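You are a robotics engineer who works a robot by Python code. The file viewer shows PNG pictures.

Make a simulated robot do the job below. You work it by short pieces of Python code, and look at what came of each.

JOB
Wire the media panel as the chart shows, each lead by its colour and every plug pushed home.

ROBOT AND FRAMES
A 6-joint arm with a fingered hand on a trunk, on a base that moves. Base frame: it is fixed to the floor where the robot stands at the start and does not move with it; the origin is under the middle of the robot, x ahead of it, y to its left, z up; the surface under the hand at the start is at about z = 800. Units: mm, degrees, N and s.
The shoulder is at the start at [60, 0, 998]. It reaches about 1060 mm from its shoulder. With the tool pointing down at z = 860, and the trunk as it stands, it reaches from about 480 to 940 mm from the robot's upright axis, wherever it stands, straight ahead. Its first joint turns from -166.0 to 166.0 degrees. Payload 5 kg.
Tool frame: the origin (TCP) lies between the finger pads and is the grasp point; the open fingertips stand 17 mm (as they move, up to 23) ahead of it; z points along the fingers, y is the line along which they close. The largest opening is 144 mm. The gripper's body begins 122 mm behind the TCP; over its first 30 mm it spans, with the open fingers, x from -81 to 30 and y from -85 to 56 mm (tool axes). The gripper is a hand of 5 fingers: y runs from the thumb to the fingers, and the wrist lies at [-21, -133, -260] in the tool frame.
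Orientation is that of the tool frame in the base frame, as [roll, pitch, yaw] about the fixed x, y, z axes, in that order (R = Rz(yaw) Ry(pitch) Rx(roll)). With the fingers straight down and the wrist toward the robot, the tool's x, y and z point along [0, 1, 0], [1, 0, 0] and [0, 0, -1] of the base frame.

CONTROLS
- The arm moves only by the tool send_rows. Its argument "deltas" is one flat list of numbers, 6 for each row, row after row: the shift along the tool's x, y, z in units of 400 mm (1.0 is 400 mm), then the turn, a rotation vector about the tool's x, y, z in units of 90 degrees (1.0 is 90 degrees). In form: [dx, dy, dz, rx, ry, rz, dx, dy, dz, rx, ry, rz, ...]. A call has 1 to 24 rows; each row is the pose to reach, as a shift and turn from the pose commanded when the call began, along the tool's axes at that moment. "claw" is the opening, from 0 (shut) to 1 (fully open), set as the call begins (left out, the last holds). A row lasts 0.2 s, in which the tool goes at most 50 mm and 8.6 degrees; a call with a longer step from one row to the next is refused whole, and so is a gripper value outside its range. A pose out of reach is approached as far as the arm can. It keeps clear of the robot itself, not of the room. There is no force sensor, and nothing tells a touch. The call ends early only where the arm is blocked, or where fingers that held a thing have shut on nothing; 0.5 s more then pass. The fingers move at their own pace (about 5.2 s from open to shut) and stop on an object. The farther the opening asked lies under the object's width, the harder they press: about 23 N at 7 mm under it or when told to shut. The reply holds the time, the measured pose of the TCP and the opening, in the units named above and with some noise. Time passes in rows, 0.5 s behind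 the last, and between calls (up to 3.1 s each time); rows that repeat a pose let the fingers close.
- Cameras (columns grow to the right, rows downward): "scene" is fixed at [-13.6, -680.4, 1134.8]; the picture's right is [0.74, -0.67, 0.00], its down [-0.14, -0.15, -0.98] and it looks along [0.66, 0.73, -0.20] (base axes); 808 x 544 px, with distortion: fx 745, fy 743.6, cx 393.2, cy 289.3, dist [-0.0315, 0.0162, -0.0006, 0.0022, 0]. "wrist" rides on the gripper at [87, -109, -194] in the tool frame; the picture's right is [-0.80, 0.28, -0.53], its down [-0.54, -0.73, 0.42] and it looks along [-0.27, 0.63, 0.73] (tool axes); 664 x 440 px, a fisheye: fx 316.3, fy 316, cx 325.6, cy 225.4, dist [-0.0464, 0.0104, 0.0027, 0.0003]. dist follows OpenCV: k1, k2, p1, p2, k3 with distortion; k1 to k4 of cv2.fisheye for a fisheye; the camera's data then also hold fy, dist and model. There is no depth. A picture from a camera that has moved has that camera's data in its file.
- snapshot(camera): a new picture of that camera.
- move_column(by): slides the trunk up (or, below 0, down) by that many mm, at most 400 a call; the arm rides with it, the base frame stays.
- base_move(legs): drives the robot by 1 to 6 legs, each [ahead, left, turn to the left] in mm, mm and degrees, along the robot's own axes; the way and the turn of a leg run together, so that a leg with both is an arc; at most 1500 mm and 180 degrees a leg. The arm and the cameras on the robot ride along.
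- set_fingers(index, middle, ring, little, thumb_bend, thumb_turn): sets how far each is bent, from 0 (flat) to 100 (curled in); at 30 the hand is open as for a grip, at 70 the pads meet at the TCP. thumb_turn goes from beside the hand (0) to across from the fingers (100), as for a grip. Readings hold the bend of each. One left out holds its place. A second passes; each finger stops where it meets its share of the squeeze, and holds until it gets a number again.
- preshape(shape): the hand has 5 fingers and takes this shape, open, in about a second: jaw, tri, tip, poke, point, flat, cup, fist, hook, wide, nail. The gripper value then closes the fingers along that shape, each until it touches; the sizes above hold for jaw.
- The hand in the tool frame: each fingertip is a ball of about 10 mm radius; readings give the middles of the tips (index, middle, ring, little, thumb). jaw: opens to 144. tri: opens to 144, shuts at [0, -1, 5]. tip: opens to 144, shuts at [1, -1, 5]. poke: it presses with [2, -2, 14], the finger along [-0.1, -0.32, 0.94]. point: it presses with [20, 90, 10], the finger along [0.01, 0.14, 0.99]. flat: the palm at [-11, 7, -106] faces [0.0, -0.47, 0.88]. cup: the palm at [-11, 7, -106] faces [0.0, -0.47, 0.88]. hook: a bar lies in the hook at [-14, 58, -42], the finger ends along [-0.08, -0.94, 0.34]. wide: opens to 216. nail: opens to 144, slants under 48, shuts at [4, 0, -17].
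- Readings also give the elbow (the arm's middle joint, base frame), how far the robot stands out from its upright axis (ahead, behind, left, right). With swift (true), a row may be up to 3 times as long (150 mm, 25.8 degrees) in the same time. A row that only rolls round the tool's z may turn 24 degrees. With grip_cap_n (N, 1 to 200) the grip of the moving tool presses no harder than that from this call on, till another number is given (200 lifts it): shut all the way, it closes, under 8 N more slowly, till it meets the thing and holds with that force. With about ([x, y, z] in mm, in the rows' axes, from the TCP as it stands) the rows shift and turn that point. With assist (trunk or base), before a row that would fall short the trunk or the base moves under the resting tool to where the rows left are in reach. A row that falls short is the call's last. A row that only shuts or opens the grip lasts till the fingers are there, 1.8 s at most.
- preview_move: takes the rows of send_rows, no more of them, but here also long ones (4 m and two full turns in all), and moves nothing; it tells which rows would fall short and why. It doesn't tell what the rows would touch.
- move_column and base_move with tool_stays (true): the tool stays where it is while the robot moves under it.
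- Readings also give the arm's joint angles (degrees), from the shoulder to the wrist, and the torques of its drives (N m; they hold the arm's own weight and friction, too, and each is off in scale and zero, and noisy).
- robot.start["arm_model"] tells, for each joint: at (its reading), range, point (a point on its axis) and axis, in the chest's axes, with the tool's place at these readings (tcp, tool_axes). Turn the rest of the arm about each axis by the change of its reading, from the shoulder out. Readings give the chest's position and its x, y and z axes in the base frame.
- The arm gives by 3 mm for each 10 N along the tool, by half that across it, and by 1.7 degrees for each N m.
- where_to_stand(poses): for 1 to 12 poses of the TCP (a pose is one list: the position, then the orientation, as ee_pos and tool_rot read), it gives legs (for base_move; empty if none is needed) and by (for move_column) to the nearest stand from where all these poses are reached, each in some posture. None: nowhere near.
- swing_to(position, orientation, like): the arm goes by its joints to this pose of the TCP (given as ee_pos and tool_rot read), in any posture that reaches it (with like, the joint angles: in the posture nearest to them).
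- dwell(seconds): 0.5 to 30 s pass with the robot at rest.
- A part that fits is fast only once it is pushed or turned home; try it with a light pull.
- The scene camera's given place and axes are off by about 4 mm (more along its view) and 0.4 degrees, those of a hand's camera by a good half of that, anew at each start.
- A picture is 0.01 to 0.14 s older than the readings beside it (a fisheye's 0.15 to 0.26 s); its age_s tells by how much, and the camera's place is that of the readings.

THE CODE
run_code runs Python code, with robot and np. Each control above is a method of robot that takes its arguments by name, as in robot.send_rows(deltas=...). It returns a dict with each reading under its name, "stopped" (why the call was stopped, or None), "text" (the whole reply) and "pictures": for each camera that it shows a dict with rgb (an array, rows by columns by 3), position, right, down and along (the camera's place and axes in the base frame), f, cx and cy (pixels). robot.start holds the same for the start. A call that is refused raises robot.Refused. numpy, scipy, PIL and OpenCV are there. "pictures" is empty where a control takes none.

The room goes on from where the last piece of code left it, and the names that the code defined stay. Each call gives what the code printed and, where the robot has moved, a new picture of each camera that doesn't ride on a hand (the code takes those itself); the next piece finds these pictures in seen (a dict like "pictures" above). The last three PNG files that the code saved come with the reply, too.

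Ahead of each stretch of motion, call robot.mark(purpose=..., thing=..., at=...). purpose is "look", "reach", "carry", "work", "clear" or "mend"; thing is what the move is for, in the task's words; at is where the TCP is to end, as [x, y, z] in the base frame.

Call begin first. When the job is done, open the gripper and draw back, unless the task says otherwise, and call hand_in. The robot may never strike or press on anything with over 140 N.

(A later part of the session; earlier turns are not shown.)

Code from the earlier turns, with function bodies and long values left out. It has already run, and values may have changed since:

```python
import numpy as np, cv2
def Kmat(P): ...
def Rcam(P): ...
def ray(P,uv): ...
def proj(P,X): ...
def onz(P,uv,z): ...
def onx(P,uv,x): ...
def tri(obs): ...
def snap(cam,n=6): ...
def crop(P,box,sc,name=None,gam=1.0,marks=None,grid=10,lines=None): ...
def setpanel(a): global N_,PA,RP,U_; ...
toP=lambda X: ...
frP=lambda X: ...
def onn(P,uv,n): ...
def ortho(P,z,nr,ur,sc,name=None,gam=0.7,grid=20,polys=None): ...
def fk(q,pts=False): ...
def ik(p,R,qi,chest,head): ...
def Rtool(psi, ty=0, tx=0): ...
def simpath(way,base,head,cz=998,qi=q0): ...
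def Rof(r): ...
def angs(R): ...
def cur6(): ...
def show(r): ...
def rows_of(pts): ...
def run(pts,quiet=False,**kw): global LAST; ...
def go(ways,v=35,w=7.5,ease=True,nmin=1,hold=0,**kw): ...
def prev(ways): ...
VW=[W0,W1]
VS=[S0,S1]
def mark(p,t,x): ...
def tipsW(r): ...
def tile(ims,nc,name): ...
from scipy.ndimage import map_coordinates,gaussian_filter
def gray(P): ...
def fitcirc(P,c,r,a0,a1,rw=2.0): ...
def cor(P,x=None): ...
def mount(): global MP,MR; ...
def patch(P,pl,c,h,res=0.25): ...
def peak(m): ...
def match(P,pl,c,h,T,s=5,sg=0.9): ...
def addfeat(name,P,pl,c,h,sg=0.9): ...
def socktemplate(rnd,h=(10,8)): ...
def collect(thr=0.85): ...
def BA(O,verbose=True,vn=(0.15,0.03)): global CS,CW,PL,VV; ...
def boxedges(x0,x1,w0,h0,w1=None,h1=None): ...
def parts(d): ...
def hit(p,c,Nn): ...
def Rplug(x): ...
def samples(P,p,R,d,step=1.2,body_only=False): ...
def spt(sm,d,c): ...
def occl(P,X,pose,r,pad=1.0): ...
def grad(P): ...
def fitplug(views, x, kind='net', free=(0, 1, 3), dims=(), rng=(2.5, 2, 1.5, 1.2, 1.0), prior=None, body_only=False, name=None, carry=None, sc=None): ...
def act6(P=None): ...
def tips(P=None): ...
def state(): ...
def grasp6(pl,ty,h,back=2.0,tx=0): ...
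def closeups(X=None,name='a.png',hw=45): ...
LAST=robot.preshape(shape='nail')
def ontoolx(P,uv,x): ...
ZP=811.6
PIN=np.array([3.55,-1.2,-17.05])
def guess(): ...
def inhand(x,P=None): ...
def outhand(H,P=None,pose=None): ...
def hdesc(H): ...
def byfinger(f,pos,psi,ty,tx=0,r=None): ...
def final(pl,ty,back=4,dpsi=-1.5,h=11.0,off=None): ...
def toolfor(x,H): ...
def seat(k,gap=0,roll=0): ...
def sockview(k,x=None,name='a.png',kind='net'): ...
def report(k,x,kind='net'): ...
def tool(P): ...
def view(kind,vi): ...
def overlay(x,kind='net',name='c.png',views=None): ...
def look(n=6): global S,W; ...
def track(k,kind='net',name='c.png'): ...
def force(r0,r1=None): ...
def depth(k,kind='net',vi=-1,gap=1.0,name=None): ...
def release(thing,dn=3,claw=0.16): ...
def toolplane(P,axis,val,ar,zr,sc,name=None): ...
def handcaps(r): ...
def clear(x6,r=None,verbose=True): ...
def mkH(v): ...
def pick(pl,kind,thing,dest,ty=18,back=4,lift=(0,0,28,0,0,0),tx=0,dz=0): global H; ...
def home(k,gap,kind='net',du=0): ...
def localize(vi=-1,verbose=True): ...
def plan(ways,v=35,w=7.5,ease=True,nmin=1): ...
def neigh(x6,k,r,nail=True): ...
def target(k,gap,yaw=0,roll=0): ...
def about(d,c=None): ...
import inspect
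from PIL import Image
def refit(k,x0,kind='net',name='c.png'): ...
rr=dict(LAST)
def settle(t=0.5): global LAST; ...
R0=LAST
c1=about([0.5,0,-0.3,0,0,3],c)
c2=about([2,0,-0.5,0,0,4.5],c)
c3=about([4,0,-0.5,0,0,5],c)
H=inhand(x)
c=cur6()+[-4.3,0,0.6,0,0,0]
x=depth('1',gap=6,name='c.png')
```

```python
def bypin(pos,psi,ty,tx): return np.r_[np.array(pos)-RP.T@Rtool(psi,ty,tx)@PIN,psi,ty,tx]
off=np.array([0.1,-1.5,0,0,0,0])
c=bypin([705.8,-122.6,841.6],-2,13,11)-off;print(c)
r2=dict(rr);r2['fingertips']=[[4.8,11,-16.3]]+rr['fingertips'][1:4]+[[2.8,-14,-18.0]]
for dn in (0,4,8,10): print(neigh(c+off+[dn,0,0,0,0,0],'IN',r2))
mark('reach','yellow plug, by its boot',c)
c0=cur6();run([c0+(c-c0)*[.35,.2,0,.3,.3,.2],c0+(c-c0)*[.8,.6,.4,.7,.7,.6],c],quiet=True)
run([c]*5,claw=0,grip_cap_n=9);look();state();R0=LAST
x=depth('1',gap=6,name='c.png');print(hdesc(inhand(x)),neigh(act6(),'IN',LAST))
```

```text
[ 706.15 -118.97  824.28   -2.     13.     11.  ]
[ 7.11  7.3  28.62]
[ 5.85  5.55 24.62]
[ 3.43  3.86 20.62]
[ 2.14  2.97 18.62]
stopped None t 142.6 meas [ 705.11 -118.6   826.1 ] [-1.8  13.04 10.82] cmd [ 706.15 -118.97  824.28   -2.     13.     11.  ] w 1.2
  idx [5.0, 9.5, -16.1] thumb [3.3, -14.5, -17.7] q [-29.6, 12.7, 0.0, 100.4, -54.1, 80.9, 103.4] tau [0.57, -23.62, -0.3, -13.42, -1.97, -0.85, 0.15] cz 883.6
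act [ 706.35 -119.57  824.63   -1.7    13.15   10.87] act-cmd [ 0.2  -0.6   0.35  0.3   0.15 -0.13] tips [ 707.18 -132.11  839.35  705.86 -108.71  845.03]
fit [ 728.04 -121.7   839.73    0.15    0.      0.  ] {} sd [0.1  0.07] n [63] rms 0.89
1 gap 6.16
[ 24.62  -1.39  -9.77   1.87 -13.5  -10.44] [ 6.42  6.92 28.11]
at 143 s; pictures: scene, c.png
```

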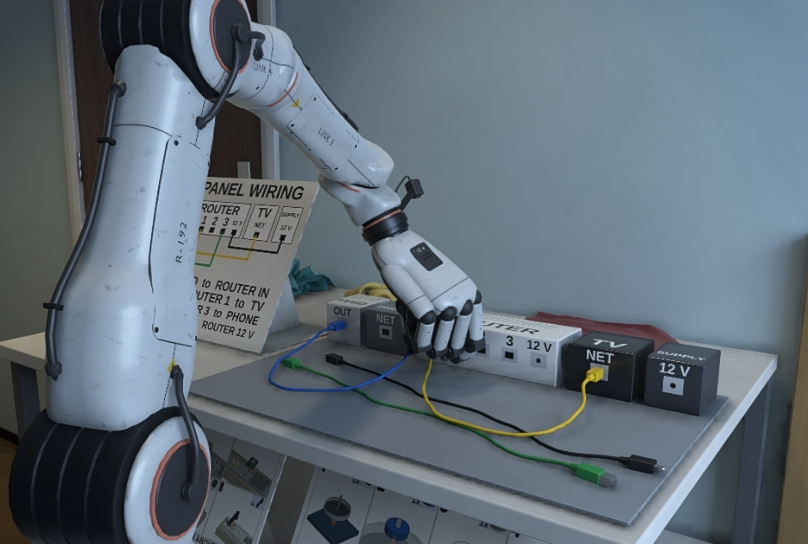

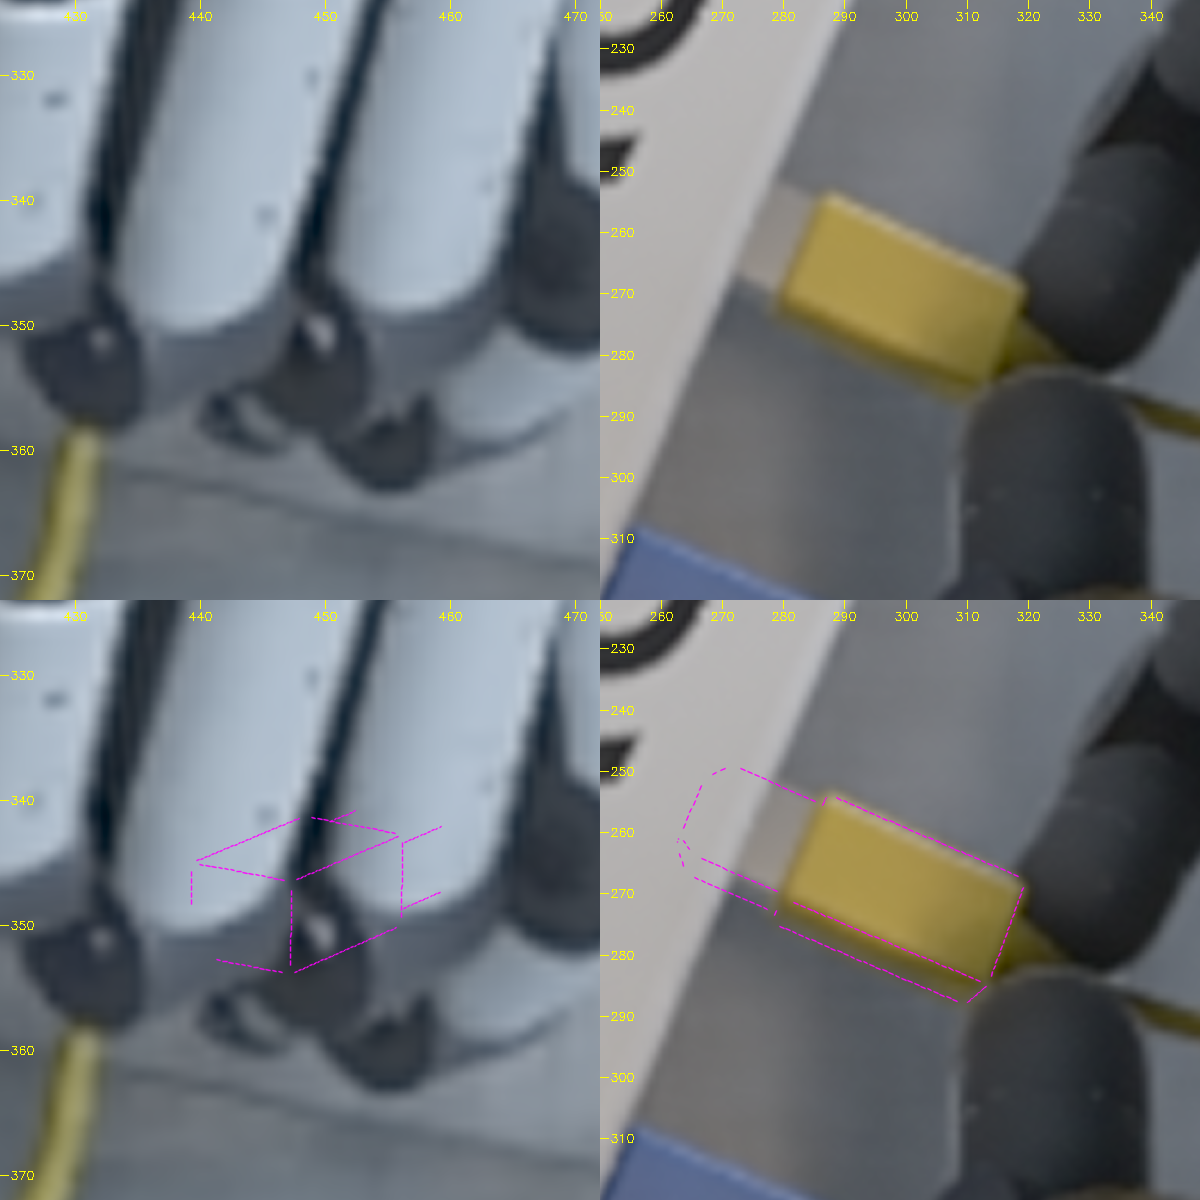

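```python
c=cur6()+[12,-0.6,-0.3,0,0,0];mark('work','yellow plug home in ROUTER 1',c)
go([c],v=4,claw=0,grip_cap_n=15);look();state();force(R0)
x=depth('1',gap=1.5,name='c.png');print(hdesc(inhand(x)),neigh(act6(),'IN',LAST));depth('IN',gap=0.5)
```

```text
stopped None t 144.0 meas [ 712.08 -120.43  824.9 ] [-2.1  13.04 10.82] cmd [ 718.15 -119.57  823.98   -2.     13.     11.  ] w 0.5
  idx [5.0, 9.5, -16.1] thumb [1.0, -13.0, -18.1] q [-29.1, 14.0, 0.0, 98.9, -54.0, 81.0, 103.0] tau [1.56, -24.56, -0.07, -17.58, -3.21, -3.79, 0.6] cz 883.1
act [ 713.09 -121.09  824.4    -2.02   12.78   10.99] act-cmd [-5.06 -1.52  0.43 -0.02 -0.22 -0.01] tips [ 713.96 -133.66  839.09  710.39 -111.63  844.43]
force on world (n,u,z) [13.13  0.15 -0.98]
fit [ 733.02 -122.35  839.73    0.15    0.      0.  ] {} sd [0.14 0.05] n [55] rms 0.72
1 gap 1.18
[ 22.82  -2.37 -10.36   2.19 -13.18 -10.5 ] [ 5.83  5.11 21.42]
fit [733.6  -78.12 839.73   0.15   0.     0.  ] {} sd [0.14 0.06] n [53] rms 1.03
IN gap 0.58
at 144 s; pictures: scene, c.png
```

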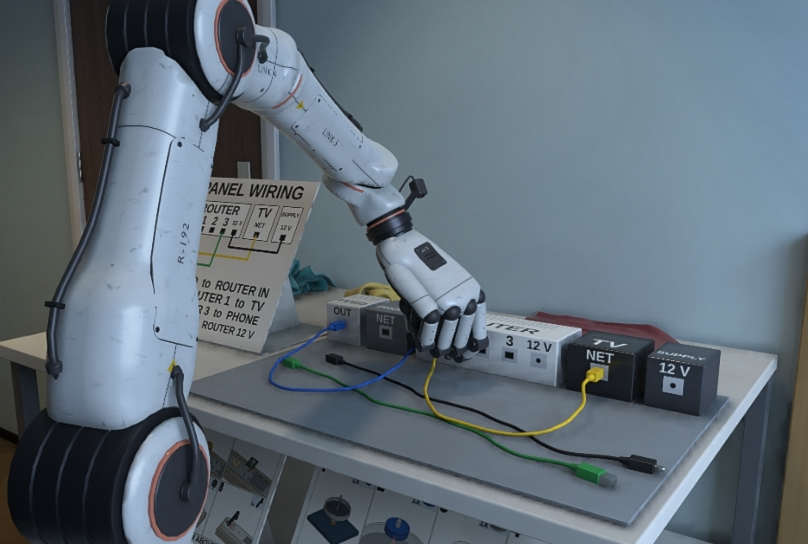

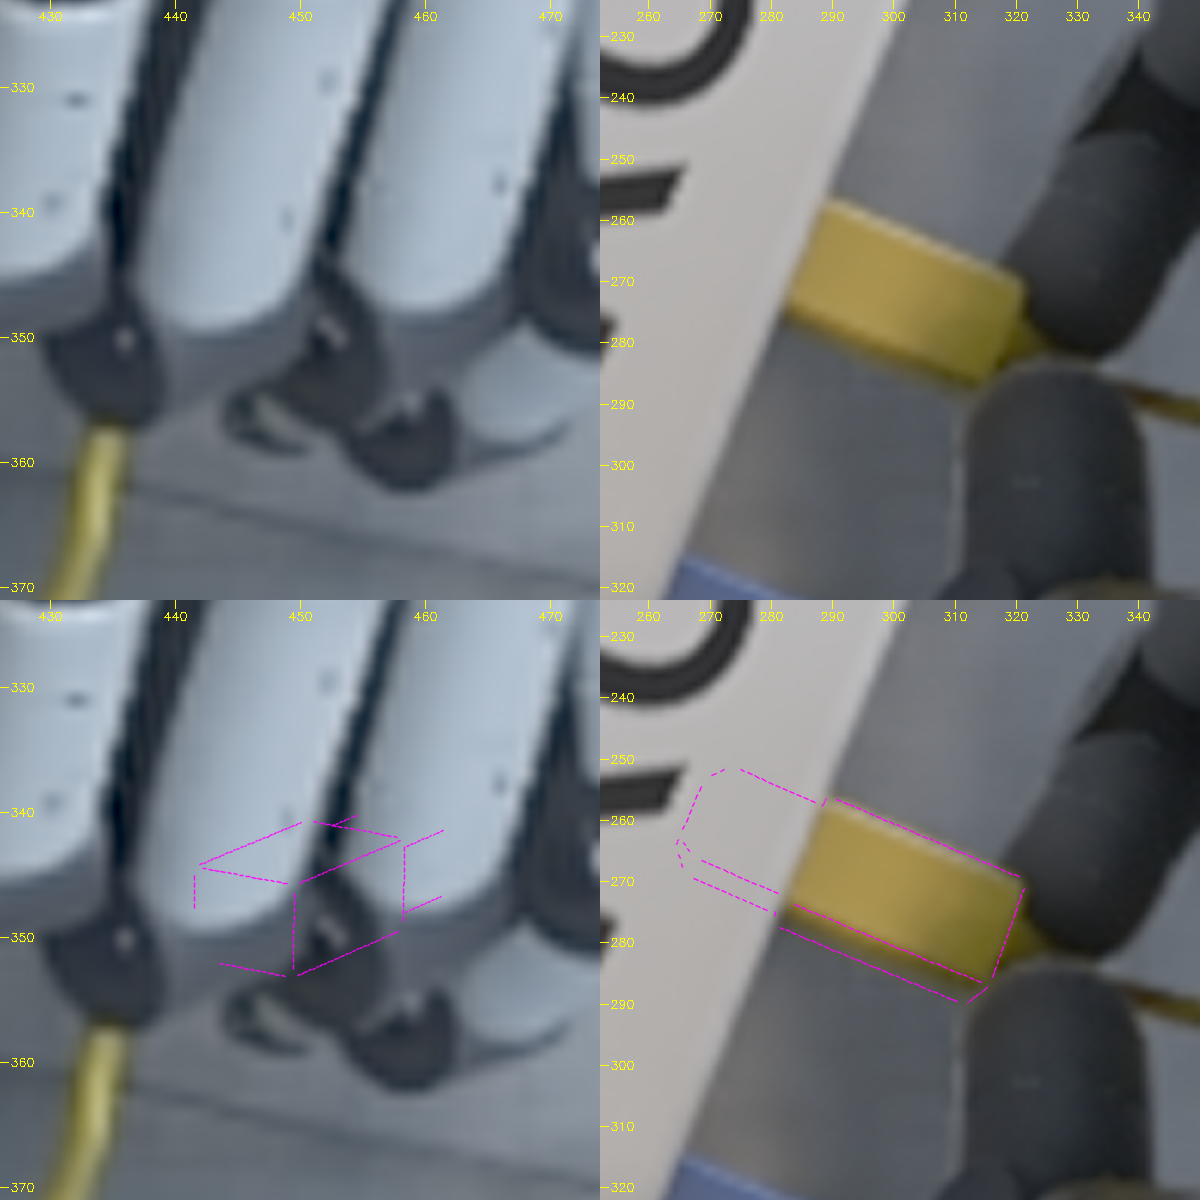

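```python
def rear(k,vi=-1,gap=0.5,kind='net'):
    # gap from the rear top edge only
    P=view('w',vi);s=seat(k,gap);out=[]
    for du in np.linspace(-4.5,4.5,7):
        X=frP(s[:3]+[-12.3,du,5.5]); 
        if occl(P,X[None],P['pose'],P['r'],-1)[0]: continue
        t=np.arange(-2.5,2.51,0.05);uv=proj(P,frP(s[:3]+[-12.3,du,5.5]+np.outer(t,[1,0,0])))
        v=np.stack([map_coordinates(P['sp'][j],[uv[:,1],uv[:,0]],order=3,prefilter=False) for j in range(3)],-1);g=np.linalg.norm(np.gradient(v,axis=0),axis=1)
        out.append((round(gap-t[g.argmax()],2),int(g.max()*20)))
    print(k,'rear gap',[(float(a),b) for a,b in out])
rear('1',gap=1)
c=cur6();run([c+[1.7,0,0,0,0,0],c+[3.2,0,0,0,0,0]],claw=0,grip_cap_n=20);look();state();force(R0)
x=depth('1',gap=0.5,name='c.png');rear('1');depth('IN',gap=0.5);rear('IN')
```

```text
1 rear gap [(1.3, 57), (1.6, 42), (1.35, 19), (0.95, 22), (1.2, 28), (0.9, 39), (0.8, 23)]
stopped None t 144.6 meas [ 711.59 -120.83  824.6 ] [-2.25 13.04 11.02] cmd [ 721.35 -119.57  823.98   -2.     13.     11.  ] w 1.1
  idx [6.9, 9.6, -16.1] thumb [2.2, -13.4, -17.6] q [-29.0, 14.1, 0.0, 98.8, -53.9, 81.0, 103.2] tau [2.21, -23.92, -0.23, -21.2, -4.23, -6.04, 0.84] cz 883.1
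act [ 714.01 -121.17  823.78   -2.02   13.3    10.98] act-cmd [-7.34 -1.6  -0.2  -0.02  0.3  -0.02] tips [ 716.57 -133.98  838.9   712.45 -111.31  843.65]
force on world (n,u,z) [23.61  0.16 -2.4 ]
fit [ 733.94 -122.29  839.73    0.15    0.      0.  ] {} sd [0.12 0.05] n [47] rms 0.73
1 gap 0.26
1 rear gap [(0.35, 50), (0.25, 42), (0.3, 25), (-0.15, 27), (-0.2, 27), (-0.05, 38), (-0.05, 26)]
fit [733.64 -78.21 839.73   0.15   0.     0.  ] {} sd [0.17 0.06] n [49] rms 1.12
IN gap 0.54
IN rear gap [(-0.25, 27), (2.35, 38), (-0.1, 30), (-0.05, 28), (0.25, 30), (0.7, 22)]
at 145 s; pictures: scene, c.png
```

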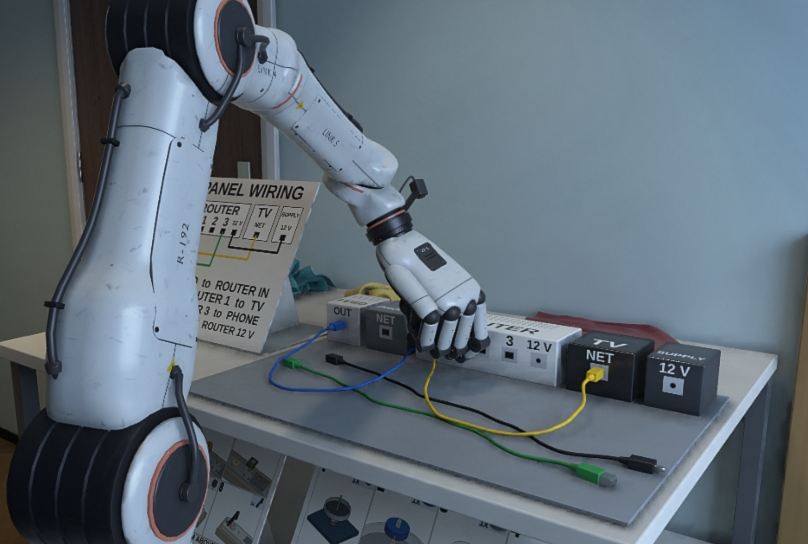

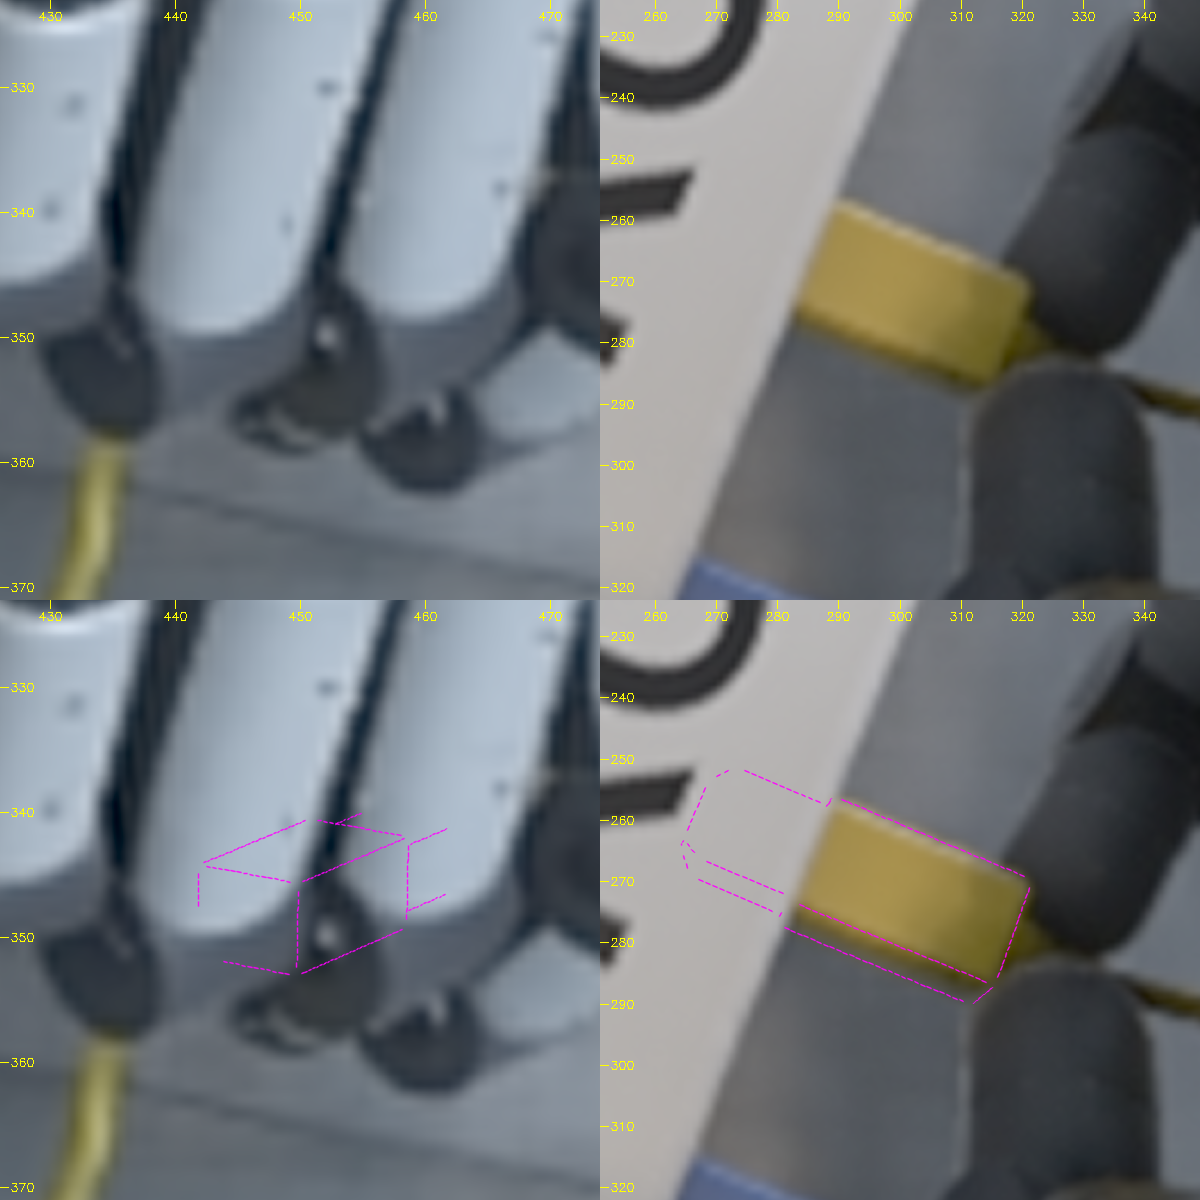

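```python
go([cur6()+[-12,0,0,0,0,0]],v=6);look();state();force(R0)
x=depth('1',gap=0.5,name='c.png');rear('1');rear('IN')
for k,ii in (('IN',(26,27,28,29)),('FEED',(36,37,38)),('TV',(51,52,53,54))):
    for i in ii: print(i,np.round(act6(VW[i]),1),end=' ');rear(k,i)
```

```text
stopped None t 145.9 meas [ 710.67 -120.83  823.3 ] [-1.71 13.15 11.11] cmd [ 709.35 -119.57  823.98   -2.     13.     11.  ] w 0.6
  idx [6.9, 9.6, -16.1] thumb [3.7, -12.5, -16.3] q [-29.2, 13.2, 0.0, 99.7, -53.8, 80.7, 103.1] tau [-0.71, -23.96, 0.25, -13.15, -1.47, -0.03, -0.08] cz 883.0
act [ 711.43 -120.96  824.45   -1.79   13.12   11.1 ] act-cmd [ 2.08 -1.39  0.47  0.21  0.12  0.1 ] tips [ 714.1  -133.79  839.52  711.62 -111.91  843.26]
force on world (n,u,z) [-4.36  1.43  2.06]
fit [ 733.73 -122.3   839.73    0.15    0.      0.  ] {} sd [0.09 0.05] n [51] rms 0.62
1 gap 0.47
1 rear gap [(0.5, 46), (0.5, 46), (0.4, 27), (0.5, 24), (1.0, 25), (0.5, 34), (0.5, 24)]
IN rear gap [(0.2, 24), (0.6, 30), (2.8, 23), (0.05, 24), (0.3, 27), (0.3, 32), (0.45, 18)]
26 [734.1 -80.7 828.   -3.9  17.8  -1.4] IN rear gap [(1.3, 67), (1.45, 58), (1.65, 33), (0.9, 9), (-2.0, 6), (1.8, 5), (-1.2, 16)]
27 [736.5 -80.6 828.2  -3.8  17.9  -1.3] IN rear gap [(0.05, 42), (0.25, 48), (0.35, 31), (0.35, 8), (-0.65, 5), (-1.55, 2), (-2.0, 13)]
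28 [734.2 -81.  827.7  -3.2  17.9  -1.5] IN rear gap [(0.15, 53), (0.2, 54), (0.45, 40), (0.4, 12), (-0.2, 4), (0.45, 3), (-2.0, 14)]
29 [653.5  17.5 904.8  50.1  18.1  -0.2] IN rear gap [(2.5, 3), (3.0, 20), (3.0, 22), (3.0, 5), (3.0, 1), (1.65, 0)]
36 [737.1  90.4 825.8  -1.6  27.7   2.3] FEED rear gap [(0.75, 36), (1.2, 22), (0.75, 33), (1.1, 12), (-0.75, 5), (0.55, 15), (0.35, 19)]
37 [734.6  90.2 826.   -1.3  27.5   2.2] FEED rear gap [(2.95, 54), (3.0, 45), (1.2, 29), (0.95, 25), (1.2, 17), (0.25, 21), (0.4, 20)]
38 [ 715.1 -283.1  863.6    0.2   22.1    6. ] FEED rear gap [(3.0, 0), (3.0, 0), (3.0, 0), (3.0, 0), (3.0, 0), (3.0, 0), (3.0, 0)]
51 [ 735.7 -340.9  828.7   -2.7   18.    -0.6] TV rear gap [(0.55, 47), (0.45, 43), (0.5, 29), (-0.25, 11), (1.35, 13), (1.5, 9), (1.15, 9)]
52 [ 732.5 -340.8  828.8   -2.2   18.    -0.6] TV rear gap [(0.8, 52), (0.95, 49), (0.8, 45), (0.85, 24), (0.45, 6), (1.6, 4), (-2.0, 7)]
53 [ 683.6 -281.4  873.    28.2   15.     0. ] TV rear gap [(2.5, 20), (2.85, 33), (3.0, 30), (2.6, 24), (2.5, 12), (0.65, 9), (2.75, 34)]
54 [ 686.1 -283.   872.3   27.2   15.7   -0.4] TV rear gap [(1.3, 32), (1.1, 29), (1.1, 19), (2.6, 15), (0.8, 16), (0.9, 46), (1.15, 61)]
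at 146 s; pictures: scene, c.png
```

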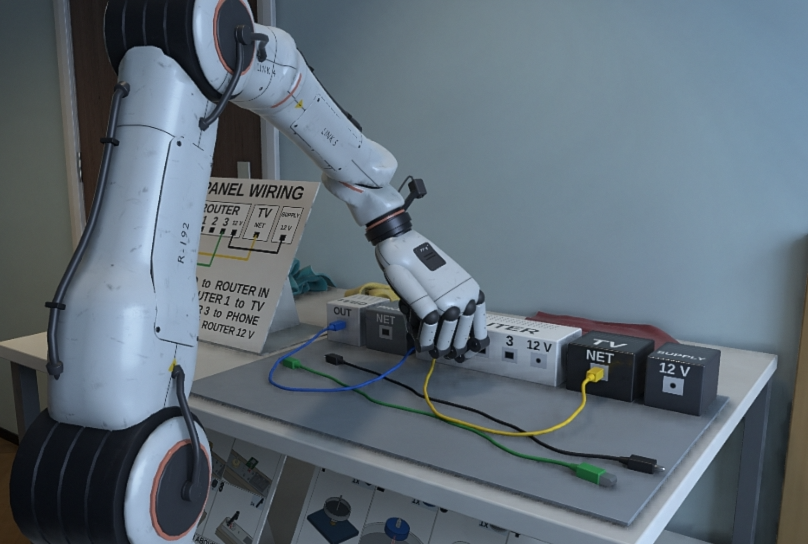

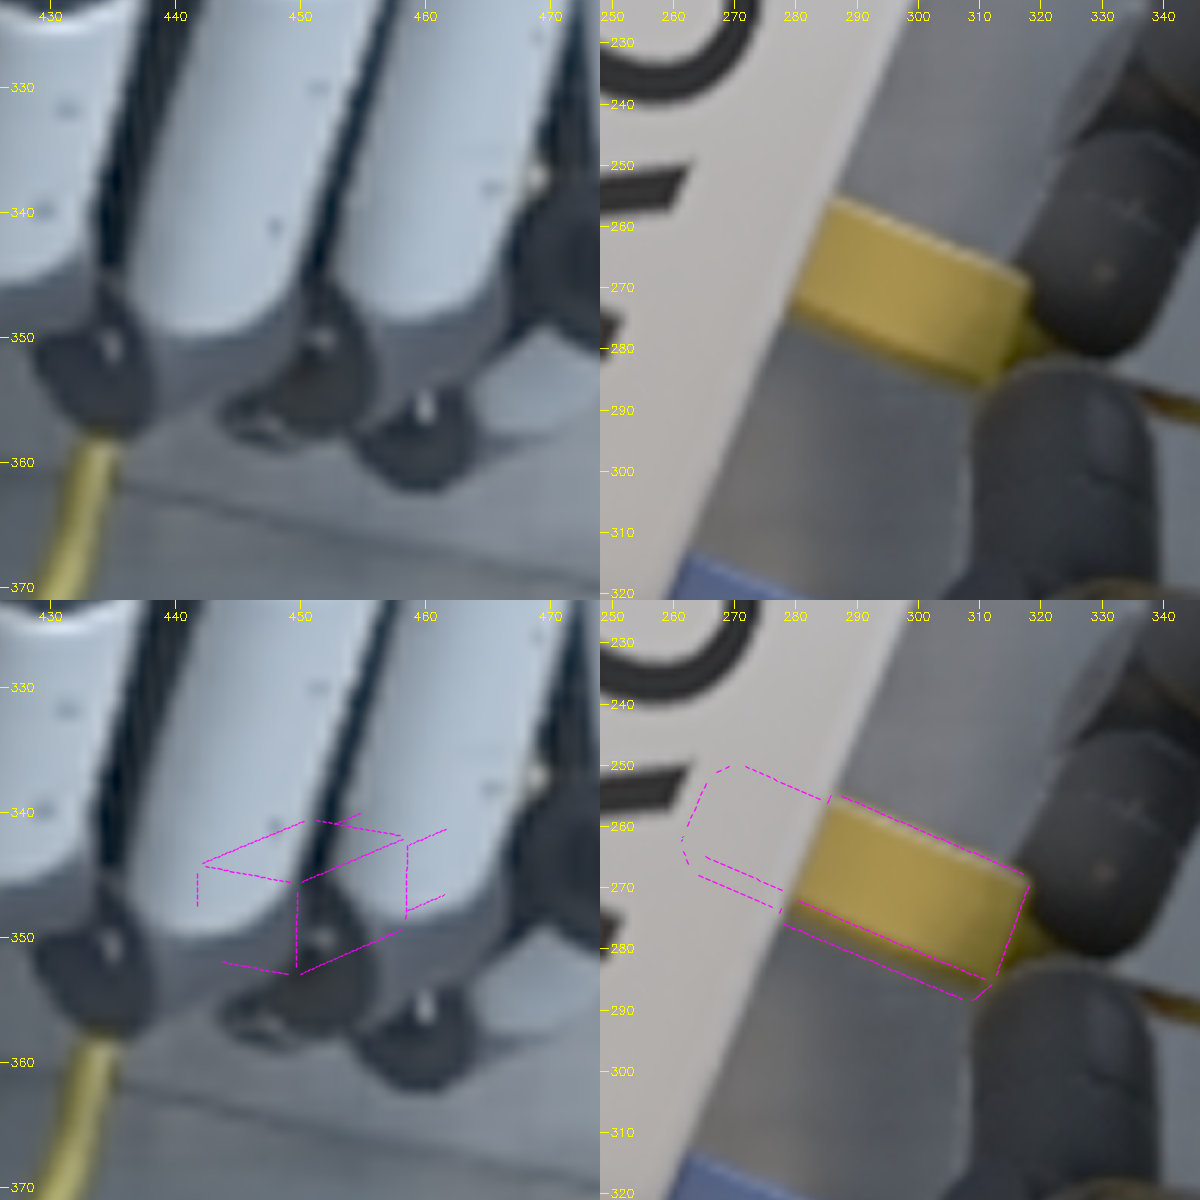

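```python
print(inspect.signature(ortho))
ortho(view('s',-1),810,(430,760),(-520,170),2.4,'a.png')
Image.fromarray(np.array(crop(VS[-1],(240,290,740,530),3.4,None,0.7))).save('b.png')
Image.fromarray(np.array(crop(VW[-1],(0,0,664,440),2.2,None,0.7))).save('c.png')
```

```text
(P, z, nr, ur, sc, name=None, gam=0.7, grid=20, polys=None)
at 146 s; pictures: a.png, b.png, c.png
```

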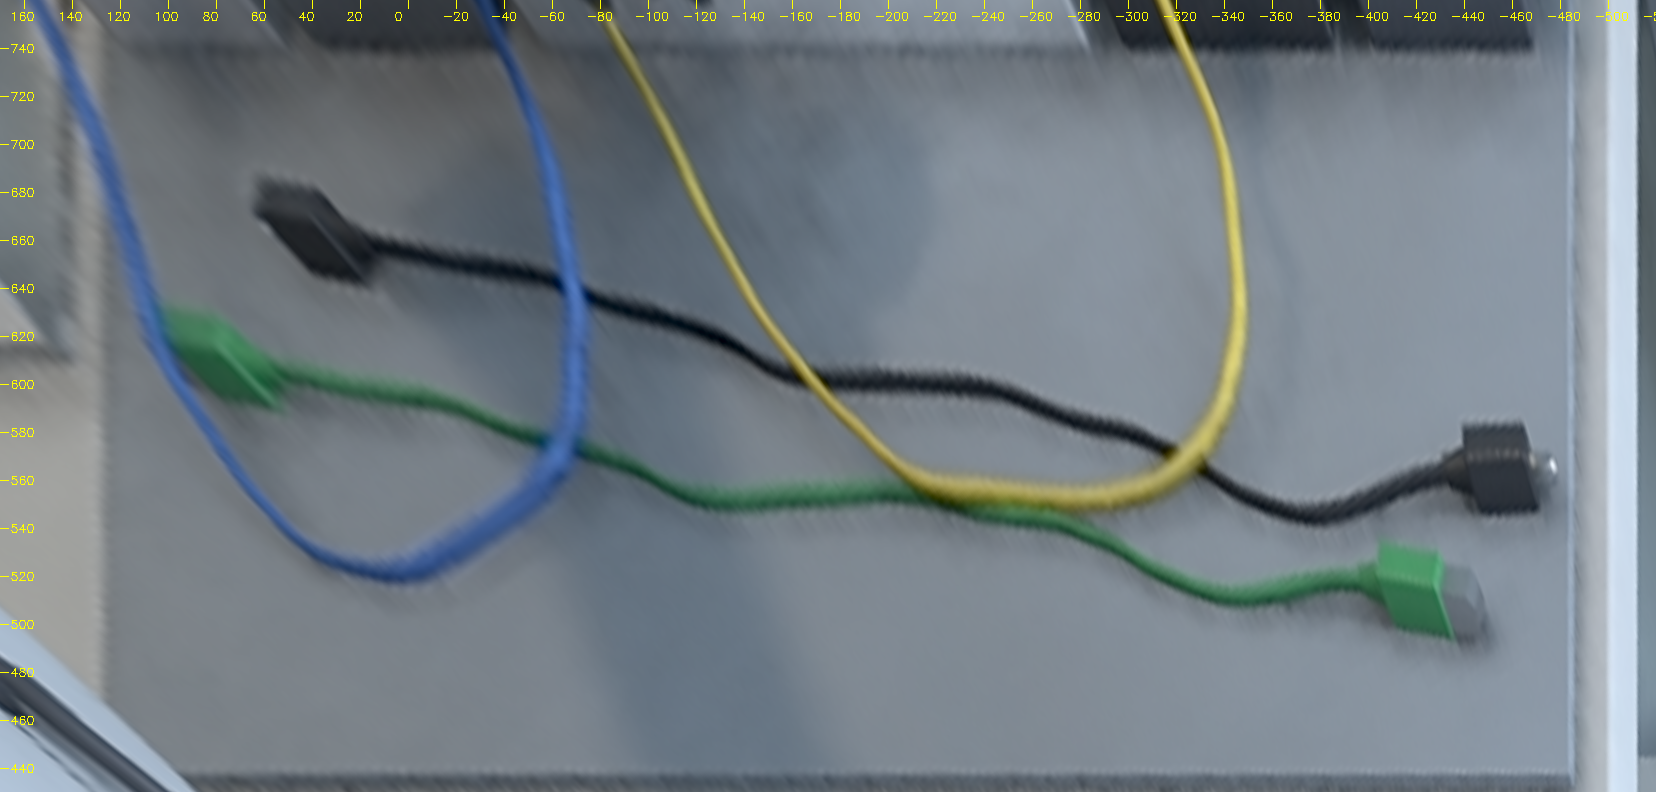

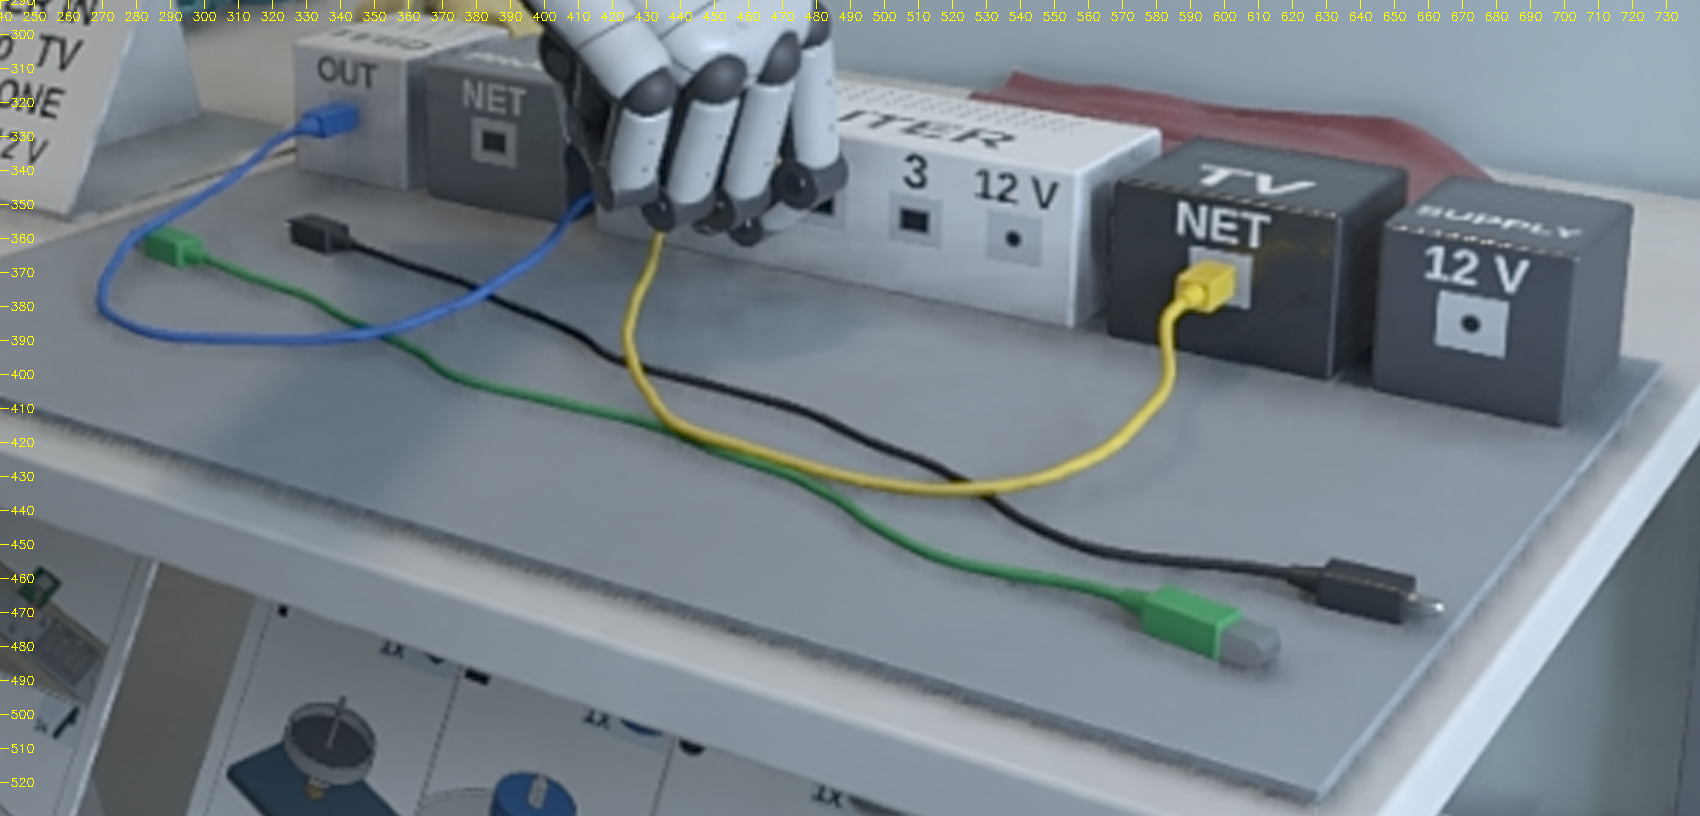

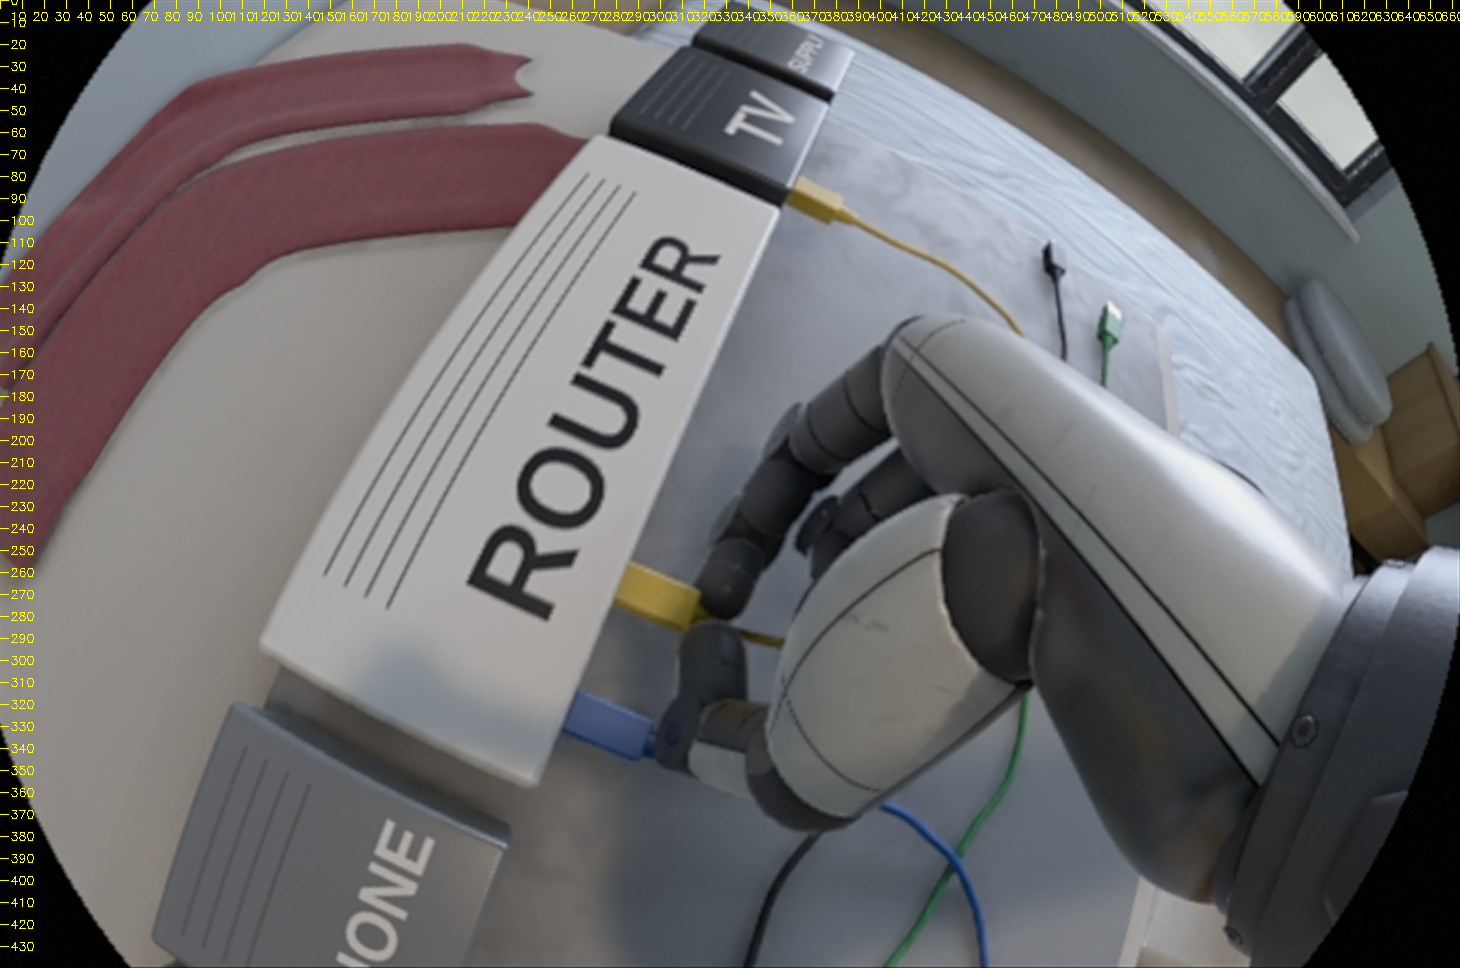

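```python
gR,d=fitplug([view('s',-1)],[513,-420,ZP,-101,0,0],'net',name='a.png')
kR,d=fitplug([view('s',-1)],[563,-455,ZP,-88,0,0],'dc',name='b.png',body_only=True)
def hover(pl,ty,back,tx,dz=10): 
    q=np.array(pl,float);q[3]-=1.5;return grasp6(q,ty,11.5,back,tx)+[0,1.5,dz,0,0,0]
hv=hover(gR,14,6,2);c=cur6()+[2,0,0,0,0,0]
ways=[c+[-2,0,8,0,0,0],c+[-20,-10,35,-3,0,-2],[600,-290,870,-60,14,4],hv+[8,14,22,4,0,0],hv]
print(hv);prev(ways)
```

```text
fit [ 510.05 -421.66  811.6  -100.43    0.      0.  ] {} sd [0.12 0.17 0.59] n [118] rms 0.63
fit [ 560.52 -456.62  811.6   -87.85    0.      0.  ] {} sd [0.15 0.2  1.12] n [84] rms 0.76
[ 510.57 -414.84  810.07 -101.93   14.      2.  ]
every row is in reach
fingertips at the last pose, as now bent (base frame): [[578.0, -301.0, 827.0], [588.0, -266.0, 889.0], [590.0, -241.0, 892.0], [590.0, -224.0, 895.0], [600.0, -298.0, 828.0]]
at 146 s; pictures: scene, a.png, b.png
```

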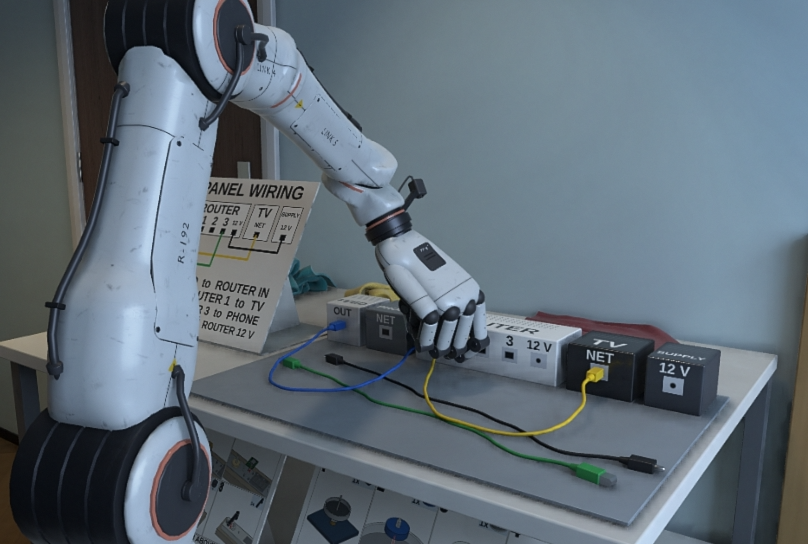

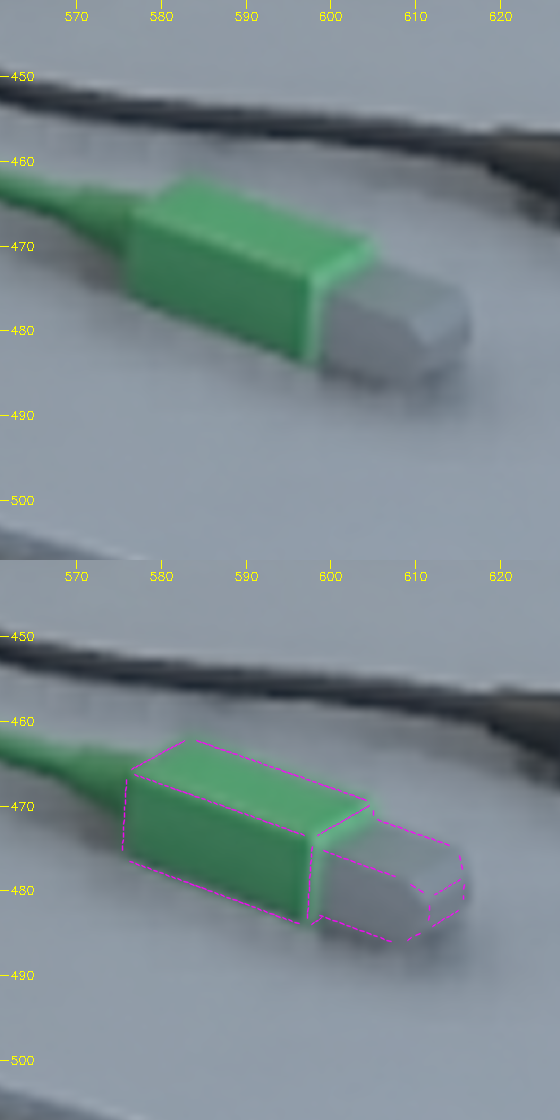

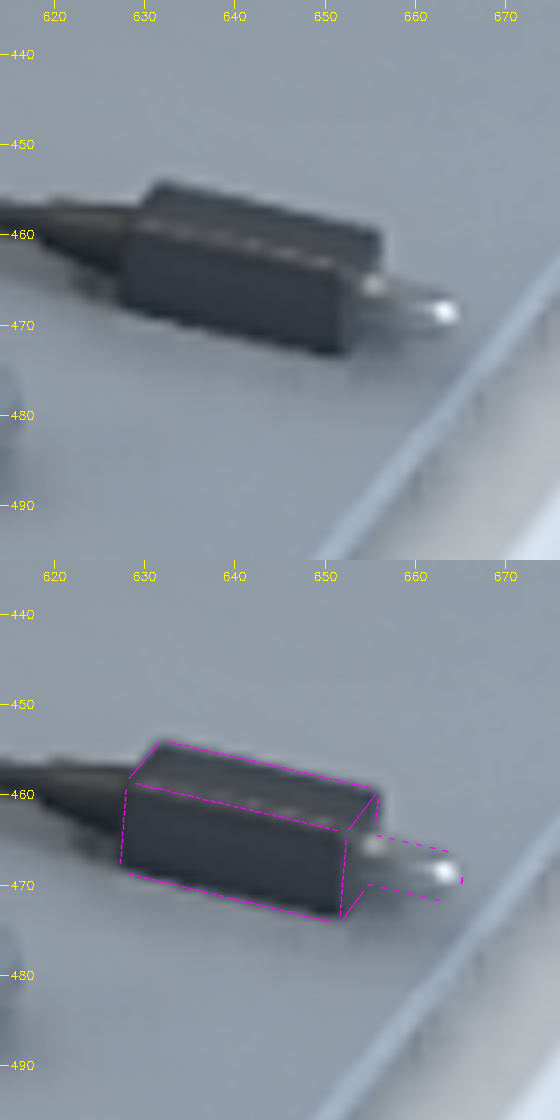

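```python
def release(thing,dn=2.5,claw=0.165,out=(-14,0,30,0,0,0),hold=6):
    c=cur6()+[dn,0,0,0,0,0];o=np.array(out,float);mark('clear',thing,c+o)
    run([c]*hold+[c+[-1,0,4,0,0,0],c+o*[.4,.3,.5,.3,.3,.3],c+o],claw=claw)
release('yellow plug in ROUTER 1',dn=2,out=(-18,-8,32,-3,0,-2),hold=7)
mark('reach','green plug',hv-[0,0,10,0,0,0])
go([[600,-290,868,-60,14,4],hv+[8,14,22,4,0,0],hv]);look();state()
pl,d=fitplug([view('w',-1)],gR,'net',rng=(4,3,2,1.5,1));print(hdesc(inhand(pl)));overlay(pl,'net')
```

```text
stopped None t 148.4 meas [ 691.03 -129.24  855.6 ] [-4.63 12.86  9.07] cmd [ 693.35 -127.57  855.98   -5.     13.      9.  ] w 24.4
  idx [2.8, 23.2, -15.9] thumb [2.9, -23.1, -18.7] q [-30.0, 10.4, 0.0, 99.1, -57.4, 88.0, 101.7] tau [0.27, -22.07, -0.11, -13.46, -1.96, -0.52, -0.04] cz 883.6
stopped None t 152.0 meas [ 510.45 -417.41  810.3 ] [-101.71   14.01    1.94] cmd [ 510.57 -414.84  810.07 -101.93   14.      2.  ] w 24.4
  idx [2.8, 23.2, -15.9] thumb [2.9, -23.1, -18.7] q [6.8, 18.7, 0.0, 97.0, -57.6, 121.8, 138.0] tau [0.48, -23.29, -0.12, -10.78, -0.97, 0.83, 0.06] cz 882.8
act [ 509.95 -416.32  810.72 -101.72   14.03    2.03] act-cmd [-0.63 -1.48  0.65  0.22  0.03  0.03] tips [ 486.92 -410.38  825.99  532.25 -419.18  830.37]
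fit [ 508.54 -421.46  811.6  -101.07    0.      0.  ] {} sd [0.1  0.1  0.47] n [68] rms 0.71
[  5.38   0.3    0.43   0.67 -14.05  -1.87]
at 152 s; pictures: scene, c.png
```

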